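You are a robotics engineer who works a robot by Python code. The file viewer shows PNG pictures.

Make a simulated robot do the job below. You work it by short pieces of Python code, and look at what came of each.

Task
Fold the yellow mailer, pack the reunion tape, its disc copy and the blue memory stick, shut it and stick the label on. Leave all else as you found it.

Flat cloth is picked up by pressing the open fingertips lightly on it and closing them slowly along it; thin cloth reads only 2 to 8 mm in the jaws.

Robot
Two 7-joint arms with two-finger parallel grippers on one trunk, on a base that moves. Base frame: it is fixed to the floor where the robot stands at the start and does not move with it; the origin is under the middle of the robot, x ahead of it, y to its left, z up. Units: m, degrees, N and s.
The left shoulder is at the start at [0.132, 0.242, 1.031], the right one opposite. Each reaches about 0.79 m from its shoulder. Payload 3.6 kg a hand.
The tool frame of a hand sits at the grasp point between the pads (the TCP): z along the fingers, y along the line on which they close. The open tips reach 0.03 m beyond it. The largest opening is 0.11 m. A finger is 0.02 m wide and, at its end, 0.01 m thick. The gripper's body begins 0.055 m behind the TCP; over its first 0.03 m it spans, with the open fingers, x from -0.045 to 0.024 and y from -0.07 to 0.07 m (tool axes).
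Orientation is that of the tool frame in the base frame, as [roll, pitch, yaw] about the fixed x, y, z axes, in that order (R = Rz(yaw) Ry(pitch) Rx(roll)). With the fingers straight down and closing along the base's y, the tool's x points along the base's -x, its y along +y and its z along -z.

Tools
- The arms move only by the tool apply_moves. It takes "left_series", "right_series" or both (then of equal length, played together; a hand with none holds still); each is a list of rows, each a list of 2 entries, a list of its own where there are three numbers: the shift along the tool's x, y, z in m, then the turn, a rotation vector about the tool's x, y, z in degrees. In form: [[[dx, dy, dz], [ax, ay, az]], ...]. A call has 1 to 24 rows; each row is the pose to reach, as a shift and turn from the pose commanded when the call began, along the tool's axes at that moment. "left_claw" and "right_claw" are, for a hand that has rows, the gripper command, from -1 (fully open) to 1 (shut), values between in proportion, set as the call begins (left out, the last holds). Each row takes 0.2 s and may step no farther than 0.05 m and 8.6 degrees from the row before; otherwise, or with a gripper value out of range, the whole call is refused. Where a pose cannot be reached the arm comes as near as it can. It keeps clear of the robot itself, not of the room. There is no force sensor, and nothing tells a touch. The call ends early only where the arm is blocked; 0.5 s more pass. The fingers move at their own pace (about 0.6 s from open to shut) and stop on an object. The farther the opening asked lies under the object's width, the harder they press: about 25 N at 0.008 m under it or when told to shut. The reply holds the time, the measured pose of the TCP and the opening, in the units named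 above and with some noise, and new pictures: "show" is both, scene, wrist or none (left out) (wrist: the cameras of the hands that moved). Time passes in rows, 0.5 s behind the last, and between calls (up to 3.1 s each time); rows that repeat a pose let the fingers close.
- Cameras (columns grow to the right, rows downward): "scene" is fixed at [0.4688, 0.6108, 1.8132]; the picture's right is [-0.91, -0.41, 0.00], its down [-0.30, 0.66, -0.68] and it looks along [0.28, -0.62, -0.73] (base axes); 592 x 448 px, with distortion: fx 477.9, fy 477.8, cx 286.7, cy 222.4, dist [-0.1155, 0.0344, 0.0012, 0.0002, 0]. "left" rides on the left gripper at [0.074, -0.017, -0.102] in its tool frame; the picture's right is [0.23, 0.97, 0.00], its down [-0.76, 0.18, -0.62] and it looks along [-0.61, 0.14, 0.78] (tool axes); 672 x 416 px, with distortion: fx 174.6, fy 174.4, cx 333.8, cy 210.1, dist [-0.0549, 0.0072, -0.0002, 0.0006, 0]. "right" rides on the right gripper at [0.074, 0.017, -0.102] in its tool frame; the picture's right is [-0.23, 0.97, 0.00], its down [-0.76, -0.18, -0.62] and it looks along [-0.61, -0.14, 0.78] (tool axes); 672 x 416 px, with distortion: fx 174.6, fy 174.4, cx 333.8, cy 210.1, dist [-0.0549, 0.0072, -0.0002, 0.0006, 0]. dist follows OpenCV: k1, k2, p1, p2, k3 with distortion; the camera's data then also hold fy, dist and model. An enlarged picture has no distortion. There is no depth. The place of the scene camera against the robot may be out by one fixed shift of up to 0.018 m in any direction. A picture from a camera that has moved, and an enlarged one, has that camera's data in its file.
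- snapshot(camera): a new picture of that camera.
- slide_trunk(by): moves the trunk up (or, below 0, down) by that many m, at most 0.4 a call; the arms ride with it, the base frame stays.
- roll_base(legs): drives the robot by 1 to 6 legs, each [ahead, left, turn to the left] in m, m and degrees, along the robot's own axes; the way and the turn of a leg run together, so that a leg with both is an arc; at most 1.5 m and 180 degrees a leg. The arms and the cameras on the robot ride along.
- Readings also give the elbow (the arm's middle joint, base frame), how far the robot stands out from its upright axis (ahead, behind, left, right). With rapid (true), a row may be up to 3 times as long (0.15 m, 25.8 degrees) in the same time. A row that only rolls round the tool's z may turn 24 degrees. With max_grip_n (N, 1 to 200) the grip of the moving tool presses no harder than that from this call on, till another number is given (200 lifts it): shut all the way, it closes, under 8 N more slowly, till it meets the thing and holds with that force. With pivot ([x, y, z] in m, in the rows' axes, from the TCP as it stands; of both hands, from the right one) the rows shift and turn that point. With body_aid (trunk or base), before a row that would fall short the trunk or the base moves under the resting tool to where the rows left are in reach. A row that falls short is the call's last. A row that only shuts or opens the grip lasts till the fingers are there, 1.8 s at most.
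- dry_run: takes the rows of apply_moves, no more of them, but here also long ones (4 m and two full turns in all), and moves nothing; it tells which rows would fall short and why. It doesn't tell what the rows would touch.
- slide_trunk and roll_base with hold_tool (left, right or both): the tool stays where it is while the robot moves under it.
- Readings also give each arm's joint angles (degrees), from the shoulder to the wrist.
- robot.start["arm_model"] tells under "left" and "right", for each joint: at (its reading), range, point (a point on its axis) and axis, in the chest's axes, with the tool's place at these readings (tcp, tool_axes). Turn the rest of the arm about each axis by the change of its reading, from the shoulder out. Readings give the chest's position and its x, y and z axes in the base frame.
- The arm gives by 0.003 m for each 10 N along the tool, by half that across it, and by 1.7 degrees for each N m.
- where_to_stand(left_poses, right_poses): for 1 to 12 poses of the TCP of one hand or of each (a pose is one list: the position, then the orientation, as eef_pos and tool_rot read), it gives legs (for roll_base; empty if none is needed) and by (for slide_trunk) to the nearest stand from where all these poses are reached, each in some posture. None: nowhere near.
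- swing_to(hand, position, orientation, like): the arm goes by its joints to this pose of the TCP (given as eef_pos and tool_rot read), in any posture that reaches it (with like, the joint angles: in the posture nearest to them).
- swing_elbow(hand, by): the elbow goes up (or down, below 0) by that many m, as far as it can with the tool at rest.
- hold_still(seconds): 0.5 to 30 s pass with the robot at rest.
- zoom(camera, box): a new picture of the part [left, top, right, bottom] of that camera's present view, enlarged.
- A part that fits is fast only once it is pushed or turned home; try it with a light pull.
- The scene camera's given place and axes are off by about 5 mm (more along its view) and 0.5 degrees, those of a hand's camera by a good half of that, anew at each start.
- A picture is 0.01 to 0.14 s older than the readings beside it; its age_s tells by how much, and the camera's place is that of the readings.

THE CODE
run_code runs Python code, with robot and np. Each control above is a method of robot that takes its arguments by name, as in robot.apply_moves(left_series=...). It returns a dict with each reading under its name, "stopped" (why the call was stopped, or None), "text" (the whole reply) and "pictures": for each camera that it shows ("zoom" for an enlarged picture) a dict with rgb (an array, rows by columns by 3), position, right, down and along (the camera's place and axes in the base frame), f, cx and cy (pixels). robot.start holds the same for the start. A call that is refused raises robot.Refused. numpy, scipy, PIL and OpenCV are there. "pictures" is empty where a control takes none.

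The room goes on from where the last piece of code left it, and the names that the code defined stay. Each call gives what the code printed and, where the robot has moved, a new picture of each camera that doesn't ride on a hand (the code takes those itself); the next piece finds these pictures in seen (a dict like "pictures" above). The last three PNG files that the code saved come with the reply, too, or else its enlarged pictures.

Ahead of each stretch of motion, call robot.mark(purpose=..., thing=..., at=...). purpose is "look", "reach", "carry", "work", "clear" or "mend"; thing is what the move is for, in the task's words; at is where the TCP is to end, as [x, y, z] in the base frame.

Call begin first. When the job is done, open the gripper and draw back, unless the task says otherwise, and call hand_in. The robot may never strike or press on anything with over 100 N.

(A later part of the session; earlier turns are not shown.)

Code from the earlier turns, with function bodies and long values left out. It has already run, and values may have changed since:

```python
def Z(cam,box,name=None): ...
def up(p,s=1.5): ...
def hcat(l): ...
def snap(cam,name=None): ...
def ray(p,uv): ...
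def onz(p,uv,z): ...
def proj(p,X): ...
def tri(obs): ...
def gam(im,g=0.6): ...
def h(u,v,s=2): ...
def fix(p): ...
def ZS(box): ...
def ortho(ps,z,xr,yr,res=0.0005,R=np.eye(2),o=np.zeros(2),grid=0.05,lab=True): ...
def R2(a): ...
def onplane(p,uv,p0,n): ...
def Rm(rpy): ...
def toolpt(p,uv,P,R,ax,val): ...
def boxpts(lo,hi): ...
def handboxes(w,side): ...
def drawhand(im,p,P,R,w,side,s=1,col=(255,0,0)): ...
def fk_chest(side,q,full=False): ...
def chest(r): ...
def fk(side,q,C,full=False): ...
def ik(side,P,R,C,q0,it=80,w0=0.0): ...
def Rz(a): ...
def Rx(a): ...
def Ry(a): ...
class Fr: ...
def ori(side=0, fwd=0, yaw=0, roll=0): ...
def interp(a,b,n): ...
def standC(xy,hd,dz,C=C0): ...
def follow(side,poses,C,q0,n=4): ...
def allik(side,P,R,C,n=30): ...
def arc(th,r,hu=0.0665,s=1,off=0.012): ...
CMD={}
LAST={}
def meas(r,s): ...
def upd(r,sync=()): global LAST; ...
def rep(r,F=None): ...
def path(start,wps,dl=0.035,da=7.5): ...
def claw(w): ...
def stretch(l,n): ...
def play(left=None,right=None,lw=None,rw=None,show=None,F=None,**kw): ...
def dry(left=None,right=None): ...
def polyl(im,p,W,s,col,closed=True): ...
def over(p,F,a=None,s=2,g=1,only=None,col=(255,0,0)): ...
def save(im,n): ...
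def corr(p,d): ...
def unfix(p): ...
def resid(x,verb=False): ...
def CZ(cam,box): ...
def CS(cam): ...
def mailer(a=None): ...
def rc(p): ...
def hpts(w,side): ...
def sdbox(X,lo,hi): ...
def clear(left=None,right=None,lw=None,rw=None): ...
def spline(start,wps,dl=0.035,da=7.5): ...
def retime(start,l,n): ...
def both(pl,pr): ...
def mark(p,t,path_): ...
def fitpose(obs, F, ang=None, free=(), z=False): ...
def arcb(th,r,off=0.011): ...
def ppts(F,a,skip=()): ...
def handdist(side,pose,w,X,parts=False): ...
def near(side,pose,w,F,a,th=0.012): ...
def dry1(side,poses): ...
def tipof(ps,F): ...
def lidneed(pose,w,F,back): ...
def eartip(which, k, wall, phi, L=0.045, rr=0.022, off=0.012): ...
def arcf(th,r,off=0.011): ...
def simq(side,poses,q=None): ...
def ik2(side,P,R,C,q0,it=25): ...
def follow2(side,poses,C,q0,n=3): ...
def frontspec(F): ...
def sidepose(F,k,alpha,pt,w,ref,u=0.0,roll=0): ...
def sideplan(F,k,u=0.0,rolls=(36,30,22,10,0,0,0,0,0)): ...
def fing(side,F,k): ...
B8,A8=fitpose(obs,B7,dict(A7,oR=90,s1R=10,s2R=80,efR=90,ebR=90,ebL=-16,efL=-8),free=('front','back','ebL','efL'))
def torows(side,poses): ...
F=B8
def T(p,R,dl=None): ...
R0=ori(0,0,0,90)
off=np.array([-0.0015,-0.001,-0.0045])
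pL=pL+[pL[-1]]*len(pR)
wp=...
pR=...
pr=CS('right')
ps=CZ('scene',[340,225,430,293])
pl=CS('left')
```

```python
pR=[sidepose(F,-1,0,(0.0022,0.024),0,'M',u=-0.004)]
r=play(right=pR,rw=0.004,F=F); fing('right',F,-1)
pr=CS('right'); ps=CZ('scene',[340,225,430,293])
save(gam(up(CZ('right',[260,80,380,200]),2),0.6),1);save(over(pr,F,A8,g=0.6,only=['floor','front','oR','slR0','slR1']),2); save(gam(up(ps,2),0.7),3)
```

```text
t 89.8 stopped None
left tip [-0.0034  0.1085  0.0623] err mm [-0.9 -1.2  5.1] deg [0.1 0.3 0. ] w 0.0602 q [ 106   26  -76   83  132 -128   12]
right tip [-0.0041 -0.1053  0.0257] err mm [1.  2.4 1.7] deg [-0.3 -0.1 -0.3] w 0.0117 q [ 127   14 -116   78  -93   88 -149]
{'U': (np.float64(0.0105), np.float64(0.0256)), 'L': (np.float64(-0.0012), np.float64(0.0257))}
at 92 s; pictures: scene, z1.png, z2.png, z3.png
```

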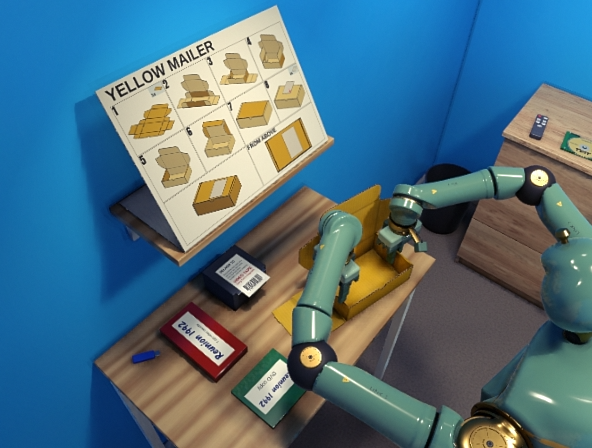

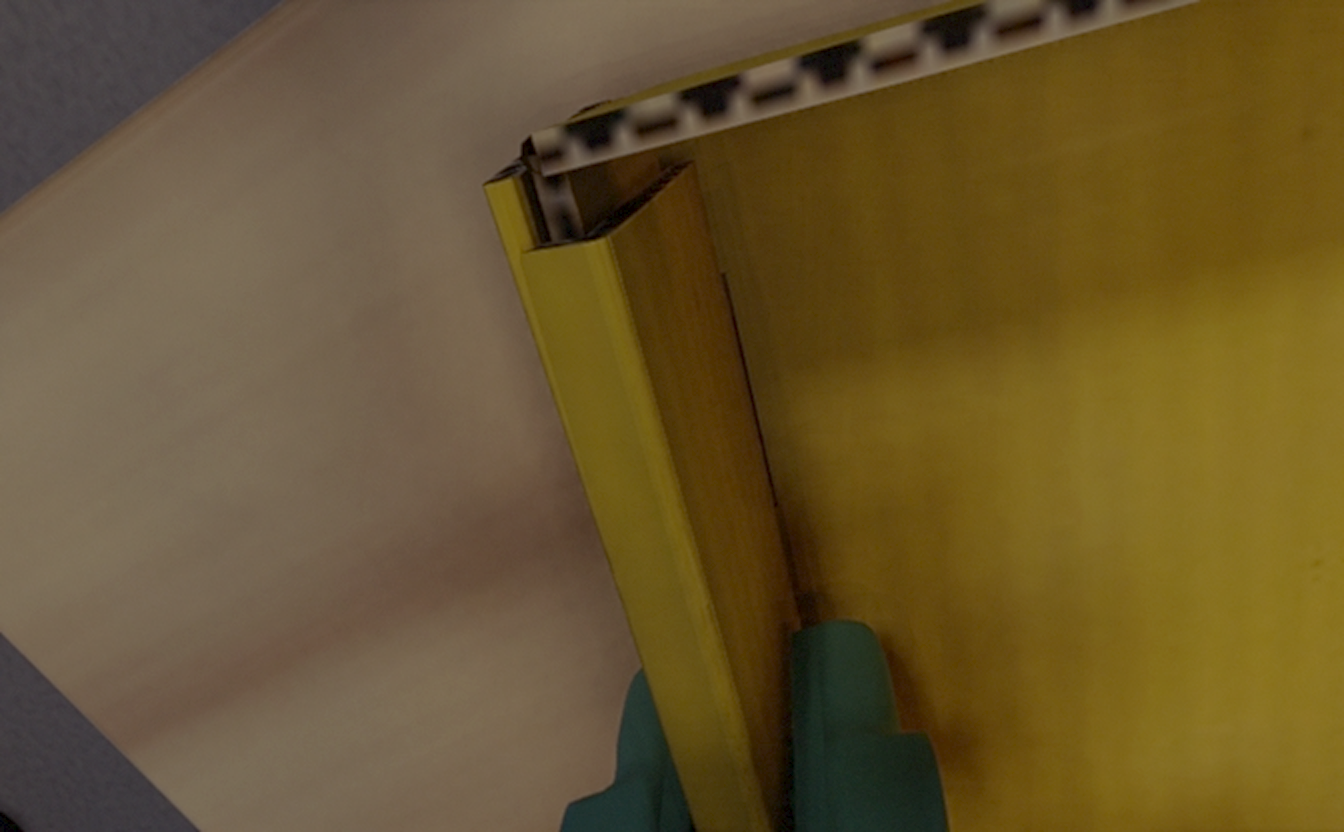

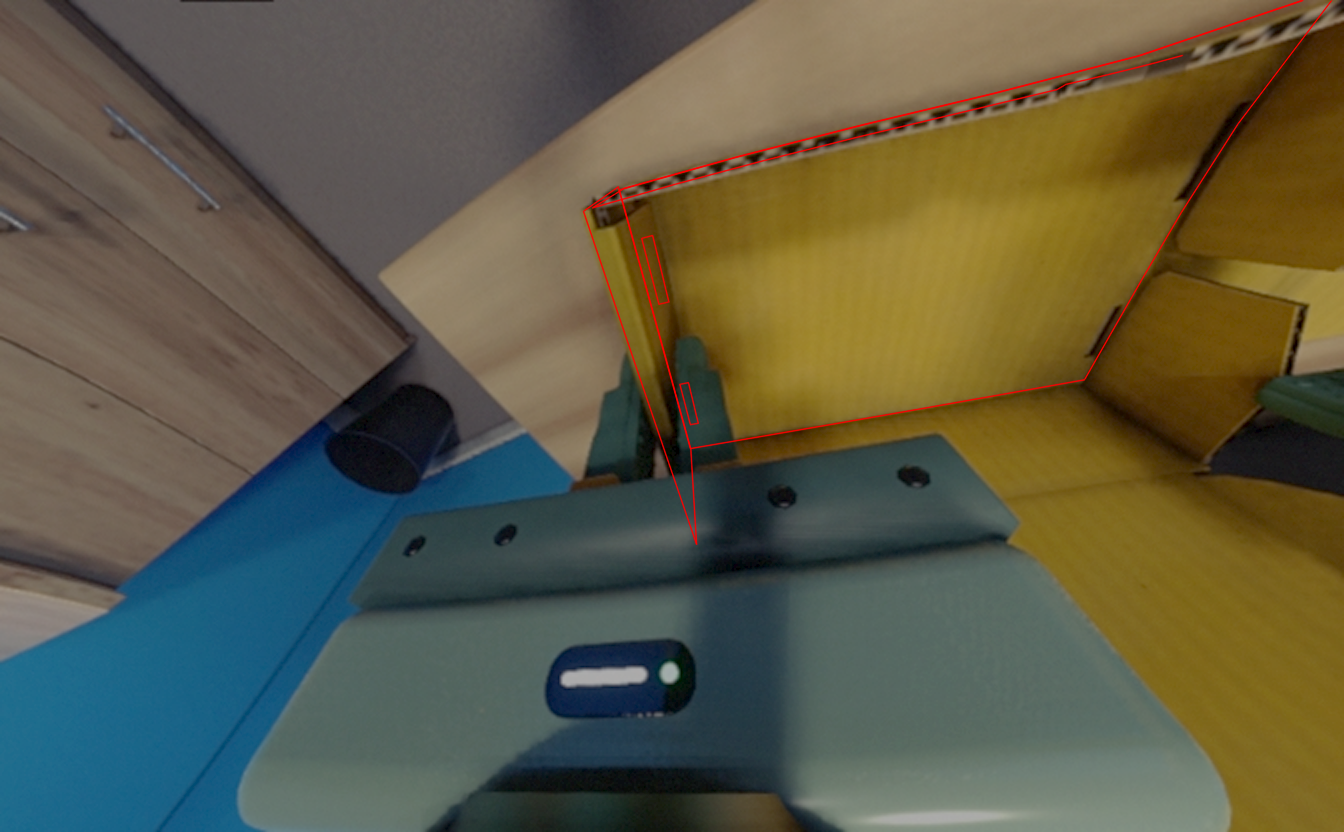

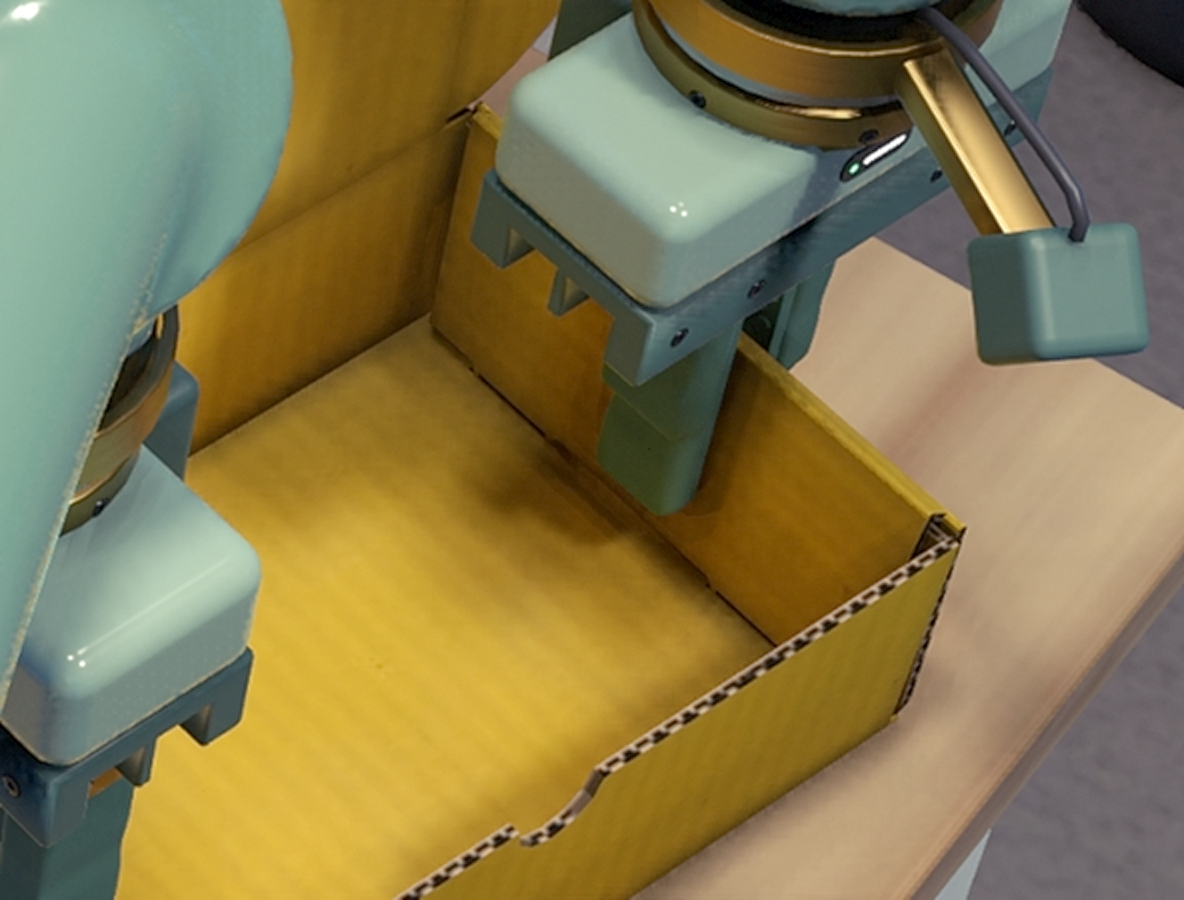

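```python
print(r['text'][:1500])
ps=CZ('scene',[365,255,410,289]); save(gam(up(ps,2),0.55),3)
pl=CS('left'); print(proj(pl,F.w(np.array([[0,-0.104,0.003]]))))
p=CZ('right',[305,95,365,175]); save(over(p,F,A8,g=0.5,only=['slR0','slR1']),1)
```

```text
t: 89.8
left_eef_pos: [0.6461, -0.0431, 0.8911]
left_tool_rot: [-179.7, 0.0, 61.5]
left_width: 0.0602
left_joint angles: [105.5, 26.5, -76.2, 82.7, 132.0, -128.1, 11.8]
left_elbow: [0.592, 0.2383, 1.0257]
right_eef_pos: [0.5432, -0.2304, 0.8545]
right_tool_rot: [-179.8, 0.2, 151.2]
right_width: 0.0117
right_joint angles: [126.6, 14.1, -116.5, 77.9, -92.9, 87.6, -149.3]
right_elbow: [0.2828, -0.3362, 1.1171]
right joints allow a turn about the tool's z of: [320.0, -20.0]
trunk travel left (down, up): [-0.15, 0.613]
robot x, y, heading: [0.0462, 0.1281, -28.8]
stands out: [0.663, 0.321, 0.428, 0.368]
chest position: [0.1457, 0.0746, 1.0369]
chest axes: [[0.8312, -0.4591, -0.3135], [0.4835, 0.8754, 0.0], [0.2744, -0.1515, 0.9496]]
[310.4544 265.1336]
at 92 s; pictures: z3.png, z1.png
```

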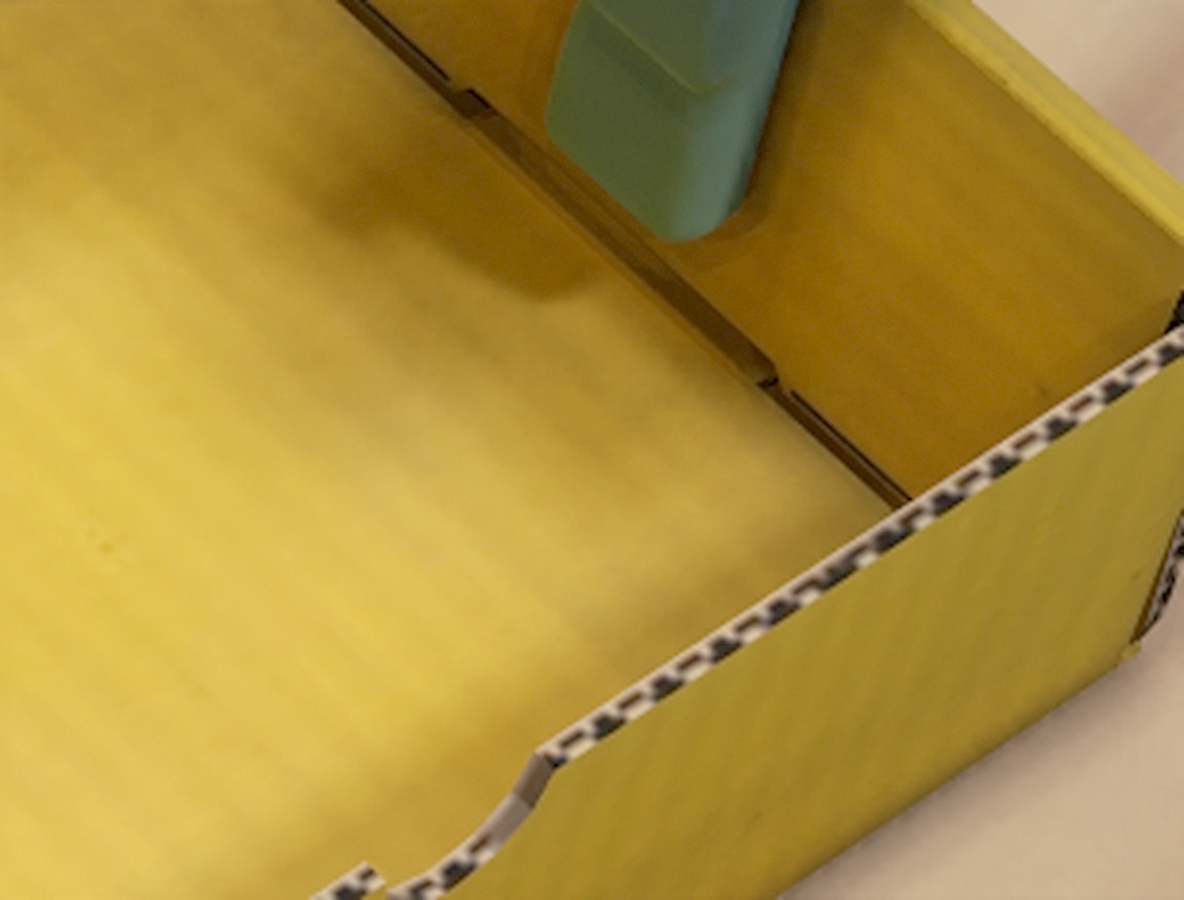

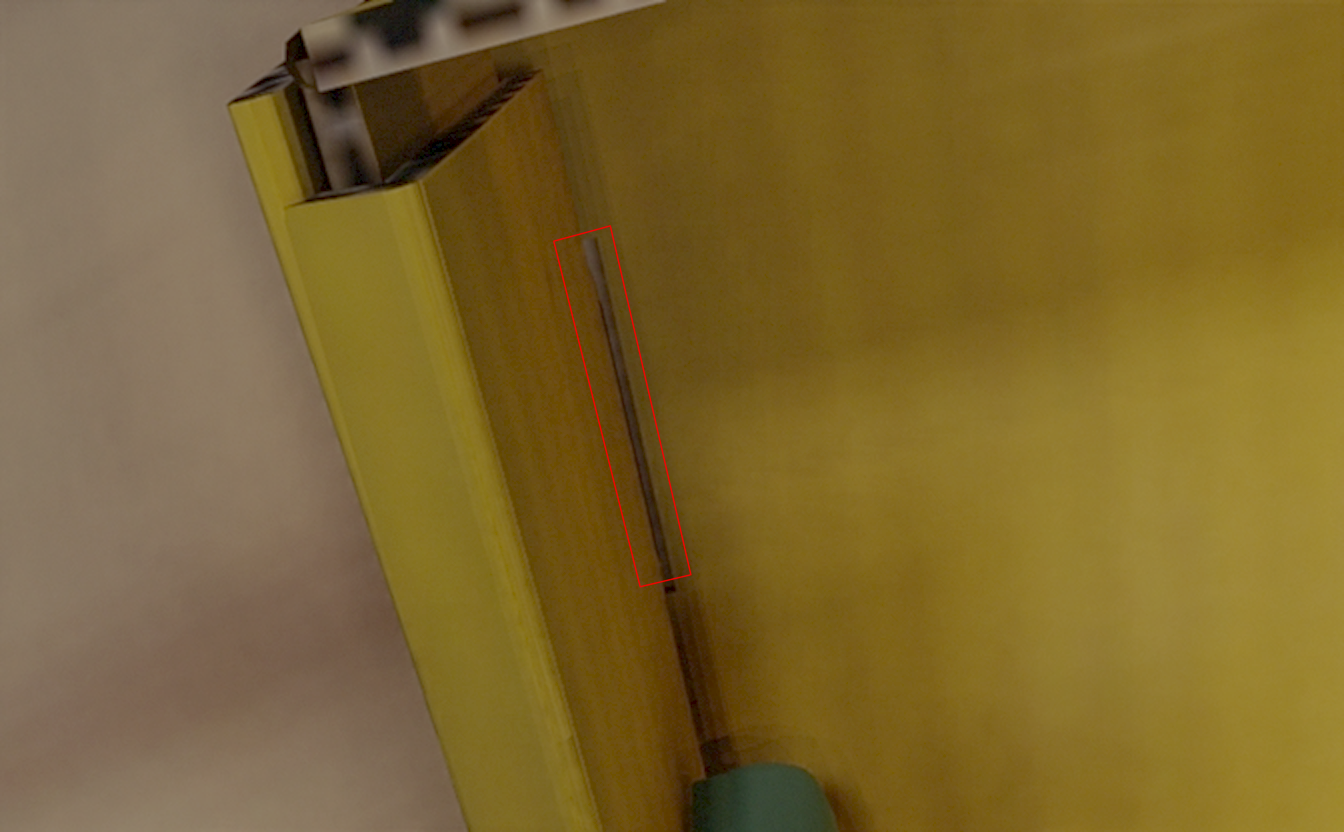

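```python
pR=path(CMD['right'],[sidepose(F,-1,0,(0.0032,0.016),0,'M',u=-0.004)+(0.0028,)])
r=play(right=pR,F=F); fing('right',F,-1); print([l for l in r['text'].split('\n') if not l.startswith(('left','right','chest','trunk','robot','stands'))])
ps=CZ('scene',[365,255,410,289]); save(gam(up(ps,2),0.55),3)
p=CZ('right',[305,95,365,175]); save(over(p,F,A8,g=0.5,only=['slR0','slR1']),1)
```

```text
t 92.3 stopped None
left tip [-0.0034  0.1085  0.0623] err mm [-1.  -1.2  5.1] deg [0.2 0.1 0. ] w 0.0599 q [ 105   26  -76   83  132 -128   12]
right tip [-0.0039 -0.1067  0.0256] err mm [0.2 0.2 9.6] deg [-0.4  0.2 -0.5] w 0.0084 q [ 126   14 -117   77  -93   88 -150]
{'U': (np.float64(0.0075), np.float64(0.0255)), 'L': (np.float64(-0.0009), np.float64(0.0256))}
['t: 92.3']
at 92 s; pictures: scene, z3.png, z1.png
```

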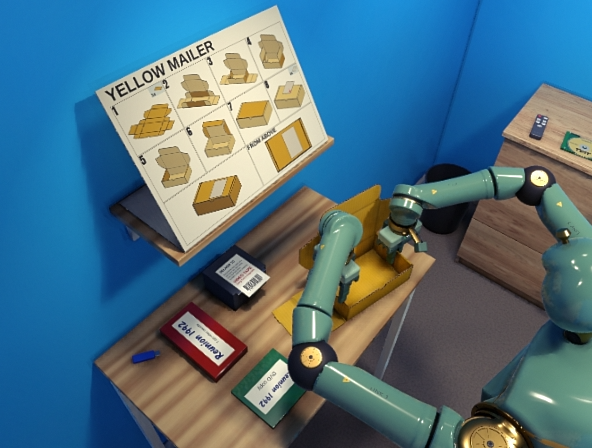

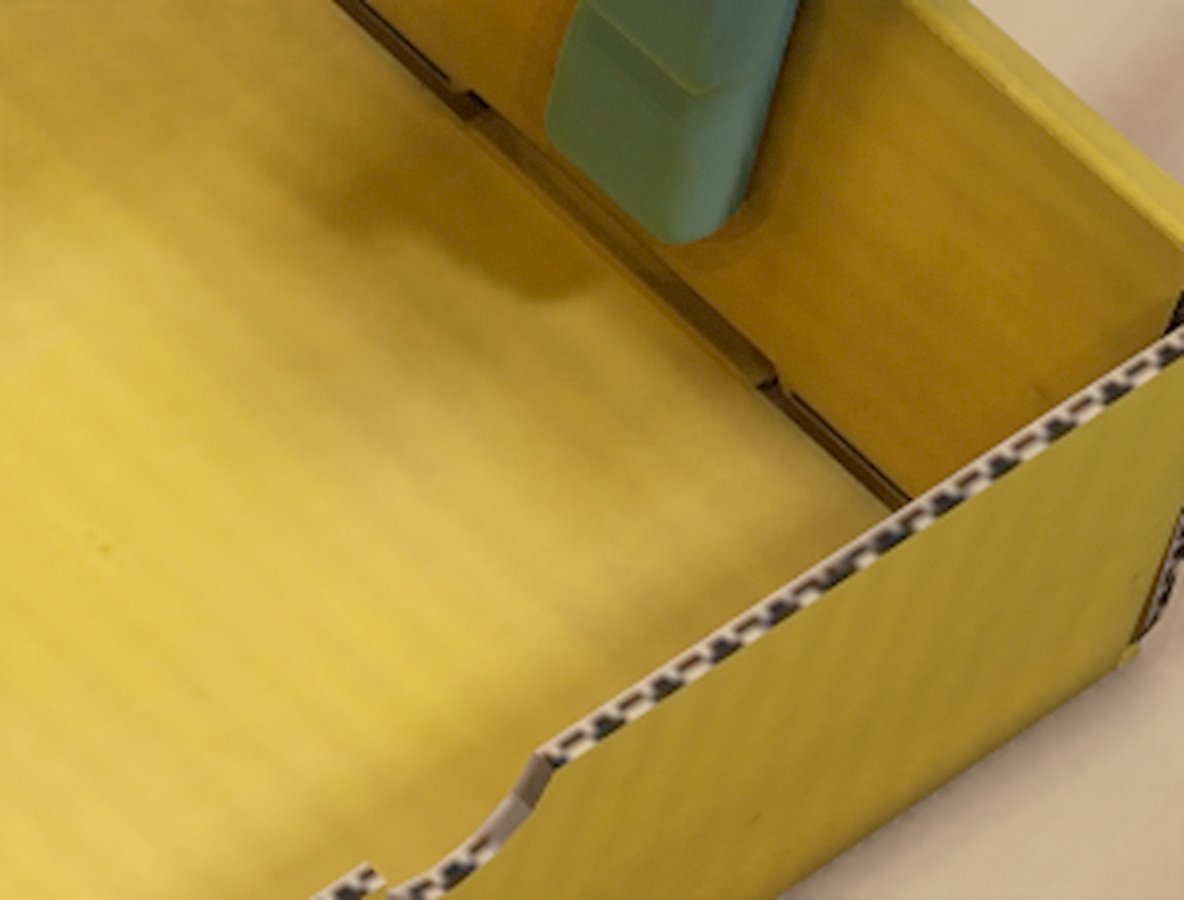

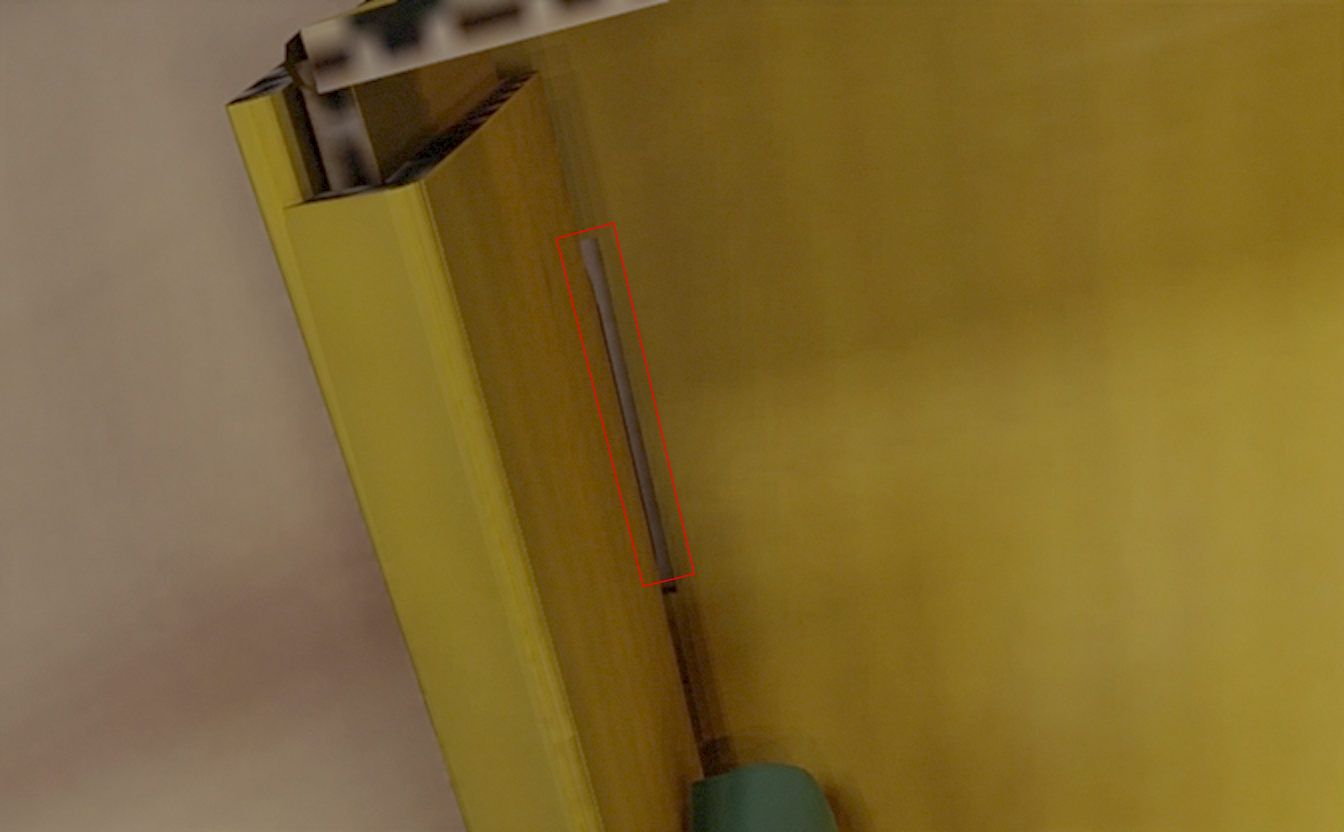

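```python
pR=path(CMD['right'],[sidepose(F,-1,0,(0.0008,0.0145),0,'M',u=-0.004)+(0.0015,)])
r=play(right=pR,F=F); fing('right',F,-1); print([l for l in r['text'].split('\n') if not l.startswith(('left','right','chest','trunk','robot','stands'))])
ps=CZ('scene',[365,255,410,289]); save(gam(up(ps,2),0.55),3)
p=CZ('right',[305,95,365,175]); save(over(p,F,A8,g=0.5,only=['slR0','slR1']),1)
```

```text
t 92.8 stopped None
left tip [-0.0036  0.1085  0.0623] err mm [-1.1 -1.   5.1] deg [0.  0.2 0.2] w 0.0597 q [ 105   26  -76   83  132 -128   12]
right tip [-0.0038 -0.1067  0.0253] err mm [ 1.4  2.3 10.8] deg [-0.3  0.1 -0.4] w 0.0085 q [ 126   14 -117   77  -93   88 -150]
{'U': (np.float64(0.0076), np.float64(0.0252)), 'L': (np.float64(-0.0009), np.float64(0.0253))}
['t: 92.8']
at 93 s; pictures: scene, z3.png, z1.png
```

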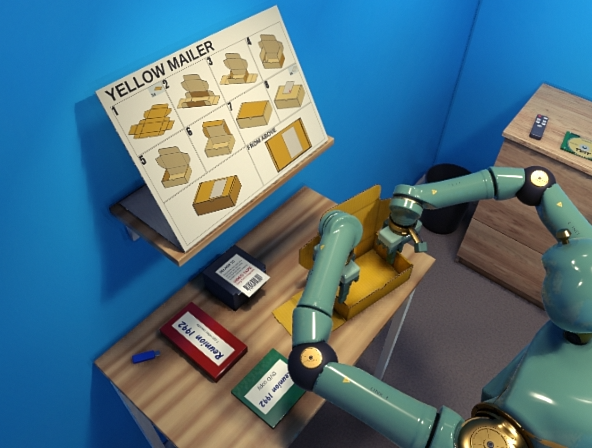

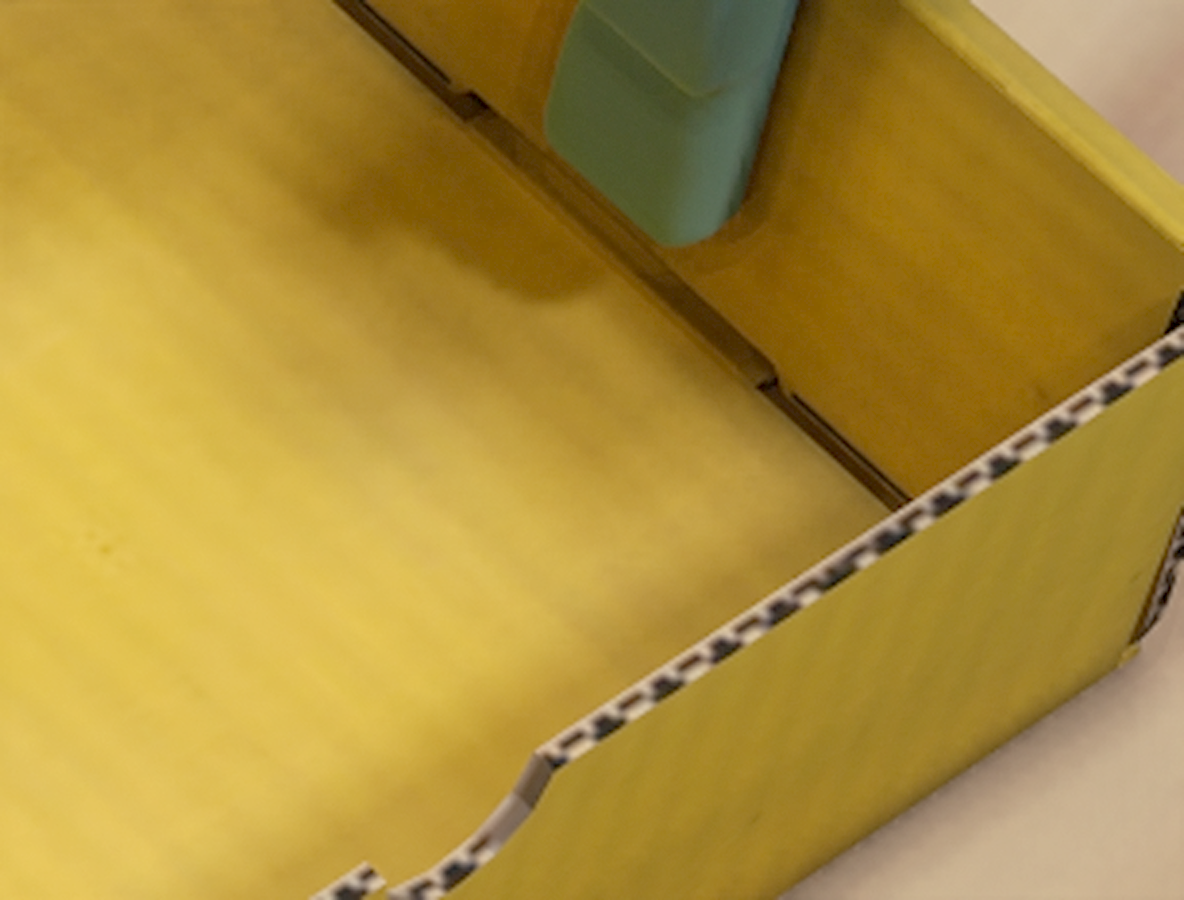

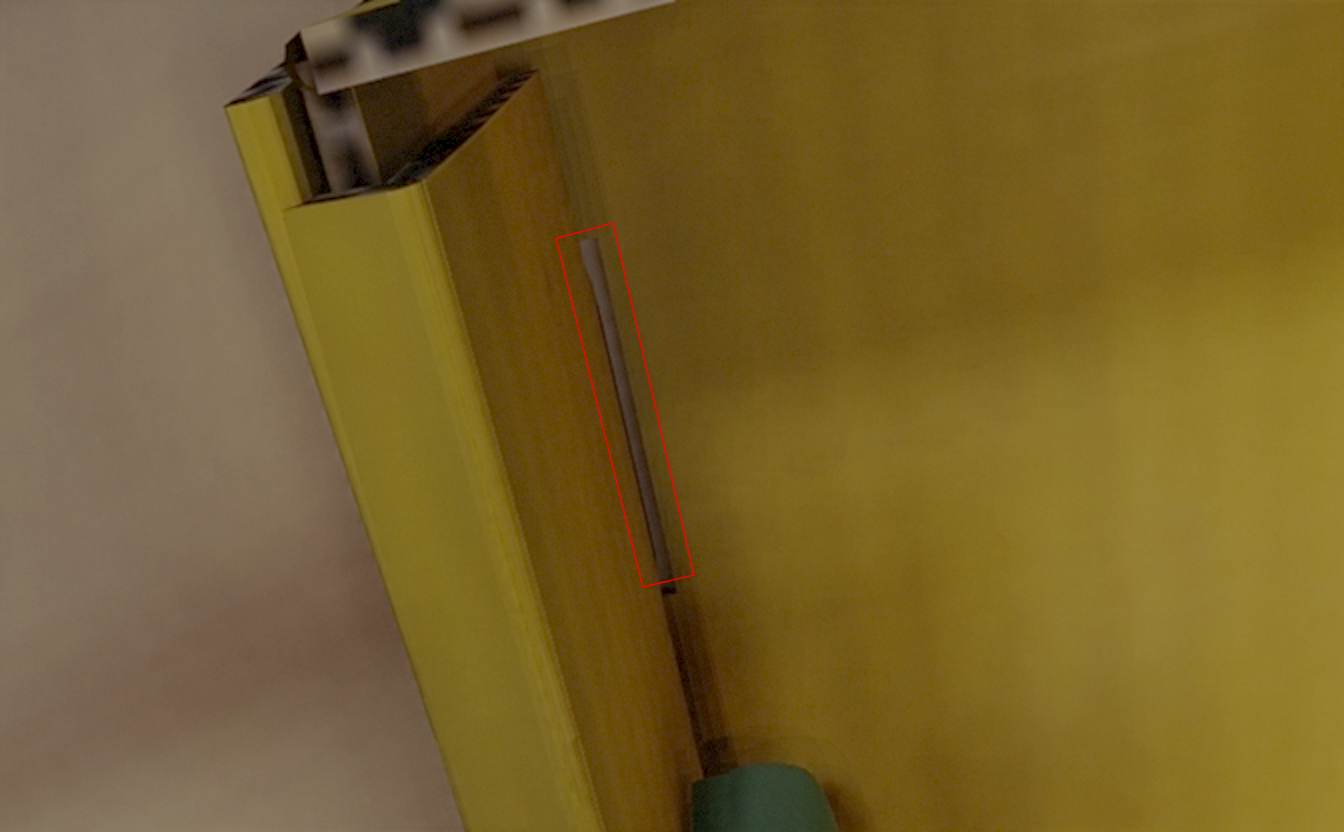

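```python
pR=path(CMD['right'],[sidepose(F,-1,0,(0.0033,0.0245),0,'M',u=-0.004)+(0.006,)])
r=play(right=pR,F=F)
r=play(right=[CMD['right']],rw=0.024,F=F)
ps=CZ('scene',[365,255,410,289]); save(gam(up(ps,2),0.55),3)
p=CZ('right',[305,95,365,175]); save(over(p,F,A8,g=0.5,only=['slR0','slR1']),1)
```

```text
t 93.8 stopped None
left tip [-0.0035  0.1088  0.0623] err mm [-0.9 -0.9  5.1] deg [0.1 0.3 0.1] w 0.06 q [ 106   26  -76   83  132 -128   12]
right tip [-0.0021 -0.1063  0.0257] err mm [ 2.  -0.3  1.2] deg [-0.5  0.2 -0.3] w 0.0084 q [ 127   14 -117   77  -93   88 -150]
t 94.4 stopped None
left tip [-0.0035  0.1087  0.0623] err mm [-0.9 -1.   5.1] deg [ 0.3  0.3 -0.1] w 0.0601 q [ 106   26  -76   83  132 -128   12]
right tip [-0.0039 -0.1061  0.0251] err mm [0.4 0.7 0.6] deg [-0.5  0.1  0.2] w 0.0238 q [ 127   14 -117   78  -93   88 -150]
at 94 s; pictures: scene, z3.png, z1.png
```

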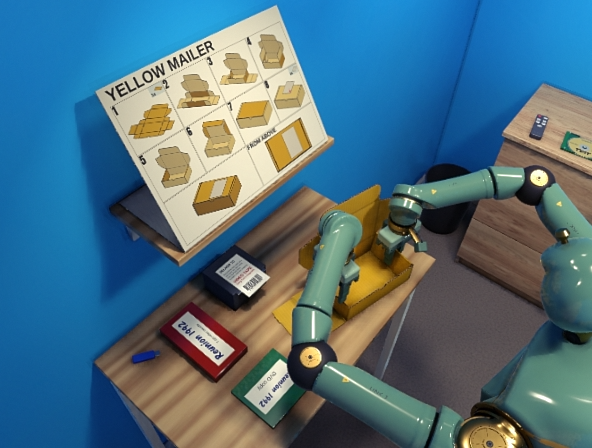

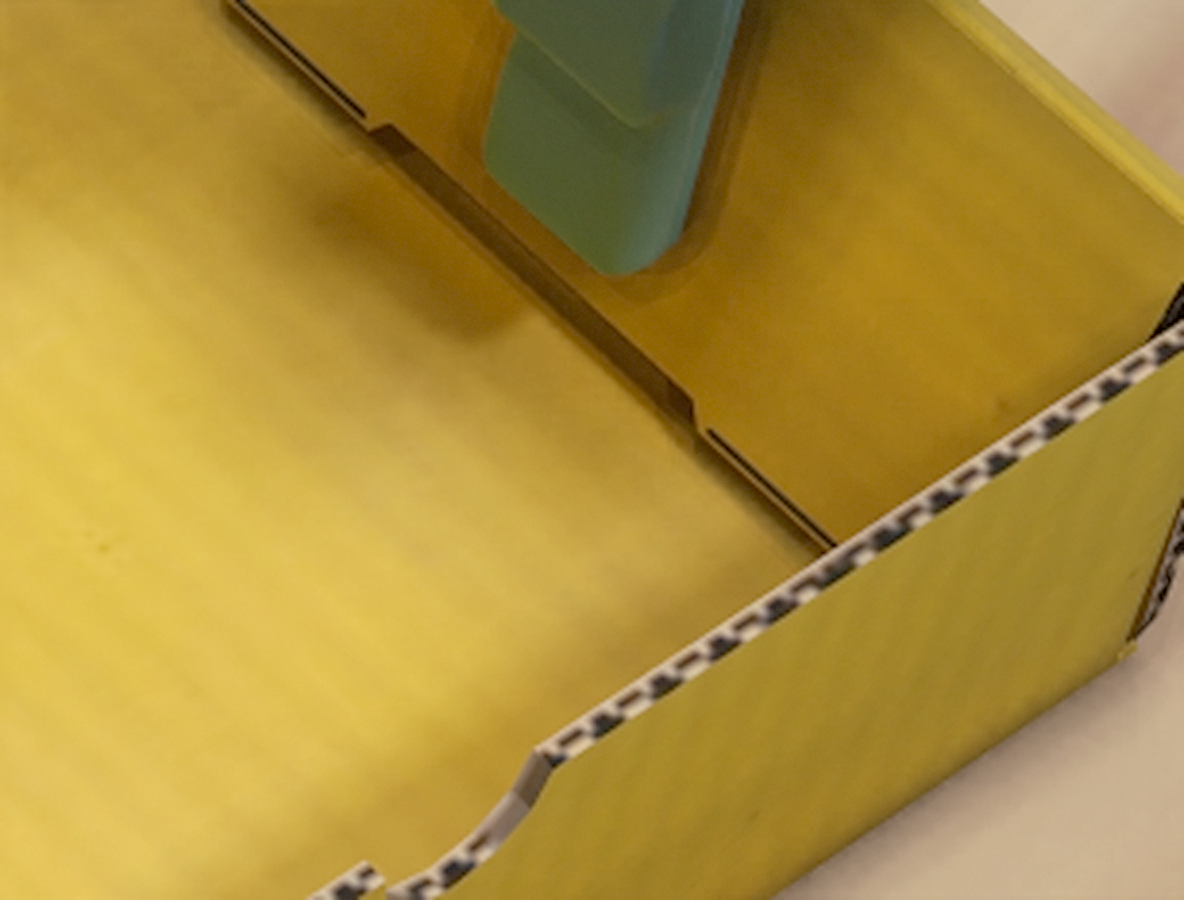

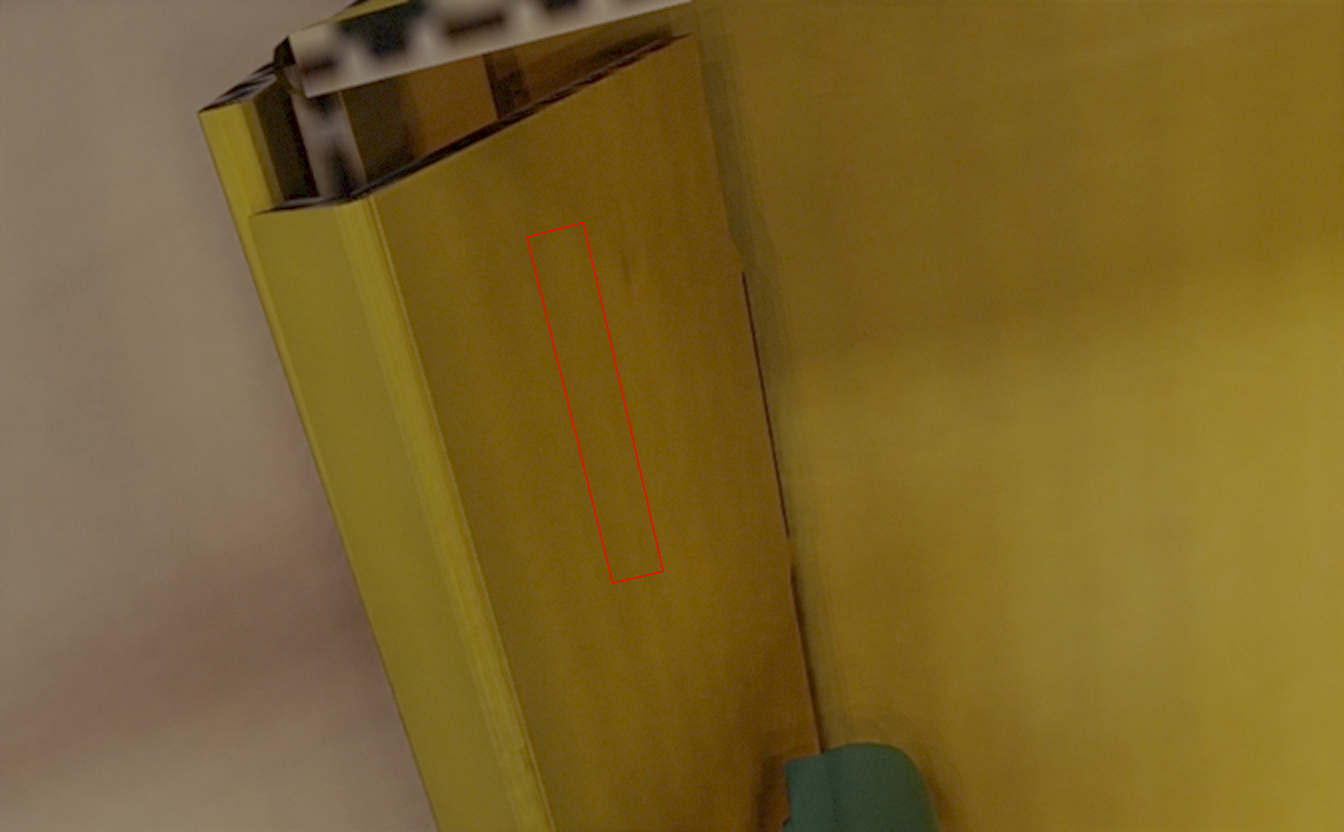

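```python
def palm(F,k,beta,u,s,z,roll=0):
    Rb=ori(0,beta,0,roll); pe=np.array([u,k*(0.110-s),z])
    tip=pe+Rb@np.array([-0.024 if roll==0 else 0.024,0,0.085]); return F.tip(tip,Rb)
A8.update(front=88,back=88,efL=87,ebL=87,s1R=65,s2R=110)
p1=palm(F,-1,40,-0.036,0.0035,0.0745)
print(tipof(p1,F))
pR=spline(CMD['right'],[p1],da=7); print(len(pR))
for x in pR: print(tipof(x,F).round(3), F.b(x[0]+x[1]@[0.024,0,-0.055]).round(3), near('right',x,0.024,F,A8,0.01))
clear(right=pR); dry(right=pR)
print(handboxes(0.01,'right'))
```

```text
[ 0.037  -0.1065  0.0248]
6
[ 0.003 -0.107  0.024] [-0.031 -0.107  0.105] ['f-oR 9', 'f-iR 6']
[ 0.01  -0.107  0.023] [-0.033 -0.107  0.1  ] ['f-oR 9', 'f-iR 6']
[ 0.017 -0.107  0.023] [-0.034 -0.107  0.095] ['f-oR 9', 'f-iR 5']
[ 0.024 -0.107  0.023] [-0.036 -0.107  0.088] ['f-oR 9', 'f-iR 5']
[ 0.031 -0.107  0.024] [-0.036 -0.107  0.082] ['f-oR 9', 'f-iR 5']
[ 0.037 -0.107  0.025] [-0.036 -0.107  0.074] ['f-oR 9', 'body-oR 8', 'f-iR 5', 'body-iR 6']
n 6 {'Rtable': (0.0184, 5)}
every row is in reach
[([-0.01, 0.005, 0.006], [0.01, 0.015, 0.03]), ([-0.01, 0.005, -0.04], [0.01, 0.021, 0.006]), ([-0.0125, 0.003, -0.055], [0.0125, 0.027, -0.04]), ([-0.01, -0.005, 0.006], [0.01, -0.015, 0.03]), ([-0.01, -0.005, -0.04], [0.01, -0.021, 0.006]), ([-0.0125, -0.003, -0.055], [0.0125, -0.027, -0.04]), ([-0.024, -0.055, -0.072], [0.024, 0.055, -0.055]), ([-0.026, -0.058, -0.12], [0.026, 0.058, -0.072]), ([-0.052, -0.025, -0.125], [-0.026, 0.025, -0.08]), ([0.062, -0.0009999999999999974, -0.135], [0.102, 0.035, -0.095])]
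at 94 s; pictures: scene
```

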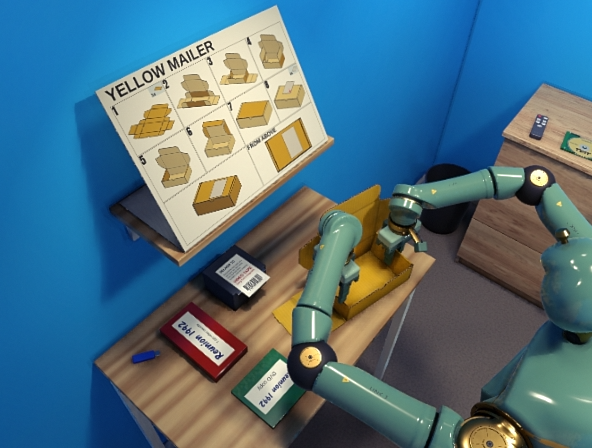

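```python
mark('mend','yellow mailer: right inner wall tabs',pR)
r=play(right=pR,rw=0.016,F=F)
r=play(right=[CMD['right']]*2,rw=0.005,F=F)
ps=CZ('scene',[355,235,425,288]); save(gam(up(ps,2),0.55),3)
pr=CS('right'); save(gam(up(pr,2),0.6),1)
```

```text
t 96.0 stopped None
left tip [-0.0037  0.1085  0.0623] err mm [-1.1 -1.1  5.1] deg [0.3 0.3 0. ] w 0.0604 q [ 106   26  -76   83  132 -128   12]
right tip [ 0.0375 -0.1061  0.0264] err mm [0.7 0.3 1.6] deg [-0.4  0.2 -0.1] w 0.0165 q [ 131   18 -124  105 -139   69  -98]
t 96.8 stopped None
left tip [-0.0036  0.1087  0.0622] err mm [-1. -1.  5.] deg [ 0.4  0.3 -0.1] w 0.0603 q [ 106   26  -76   83  132 -128   12]
right tip [ 0.0367 -0.1052  0.0264] err mm [0.4 1.  1.8] deg [-0.1  0.5  1. ] w 0.0094 q [ 131   18 -124  105 -139   68  -99]
at 97 s; pictures: scene, z3.png, z1.png
```

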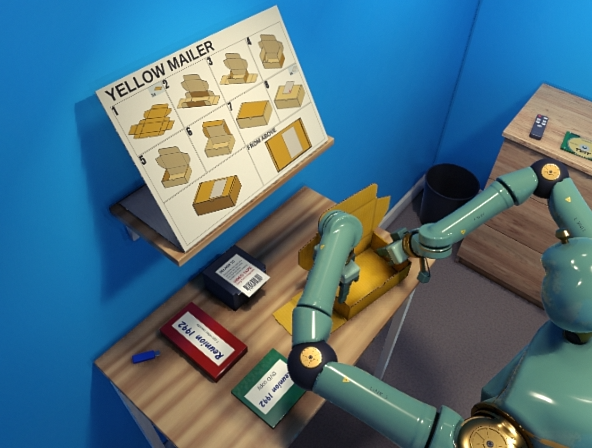

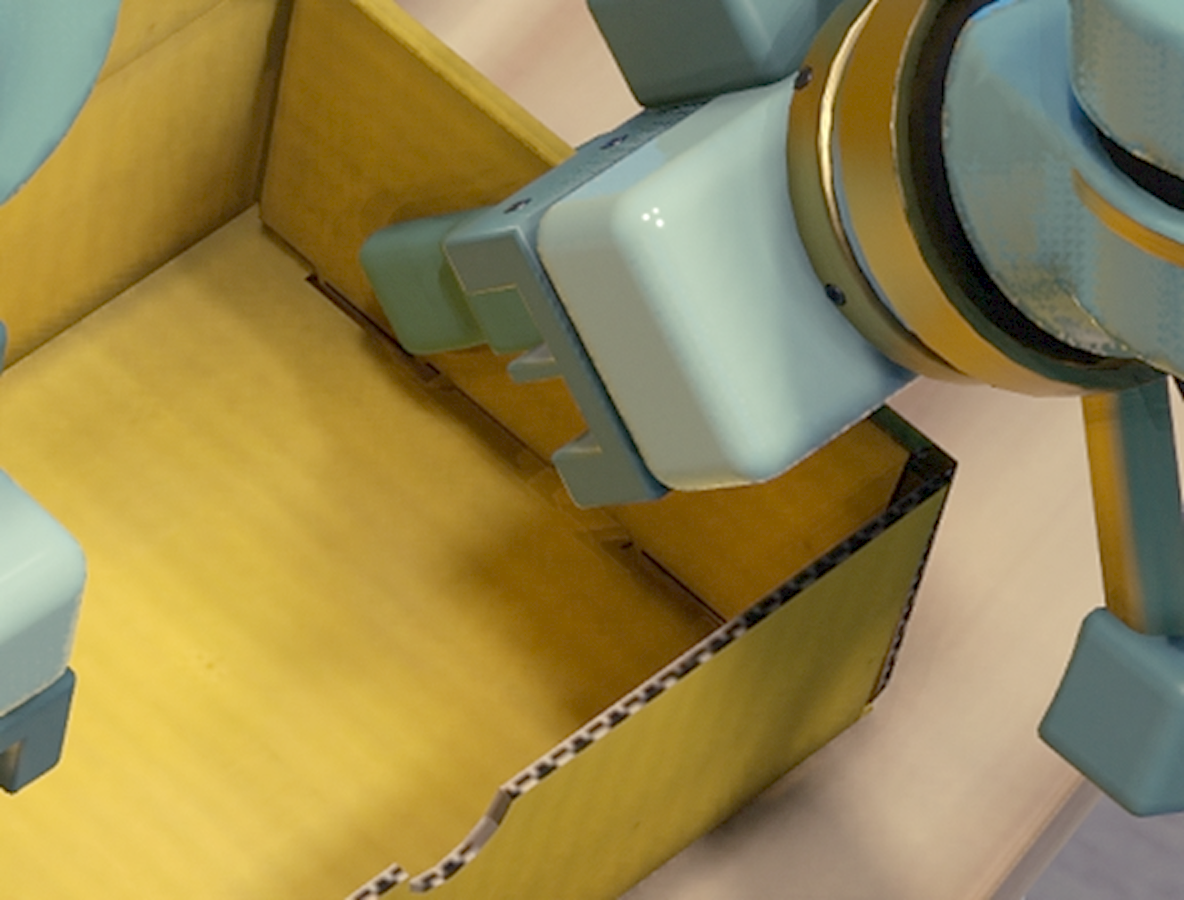

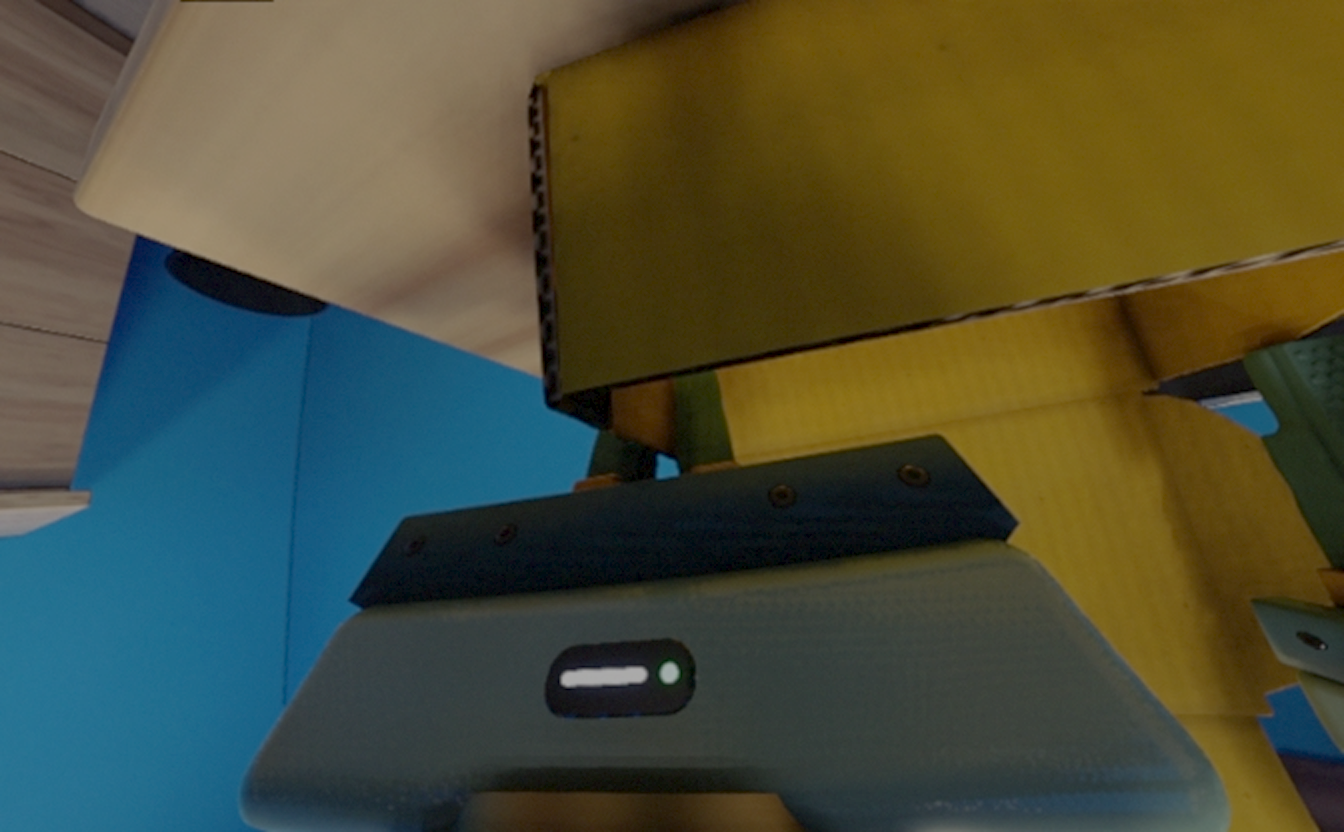

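```python
p=CZ('right',[260,175,380,255]); print(F.b(p['position']))
im=gam(up(p,2),0.5).copy()
for z,c in ((0.067,(255,0,0)),(0.071,(0,255,0))):
    polyl(im,p,F.w(np.array([[-0.0655,-0.1027,z],[0.064,-0.1027,z],[0.064,-0.1113,z],[-0.0655,-0.1113,z]])),2,c)
save(im,1)
P,R=meas(LAST,'right'); print(F.b(P+R@[0.024,0,-0.055]))
```

```text
[-0.1025 -0.0911  0.0805]
[-0.036  -0.1062  0.0766]
at 97 s; pictures: z1.png
```

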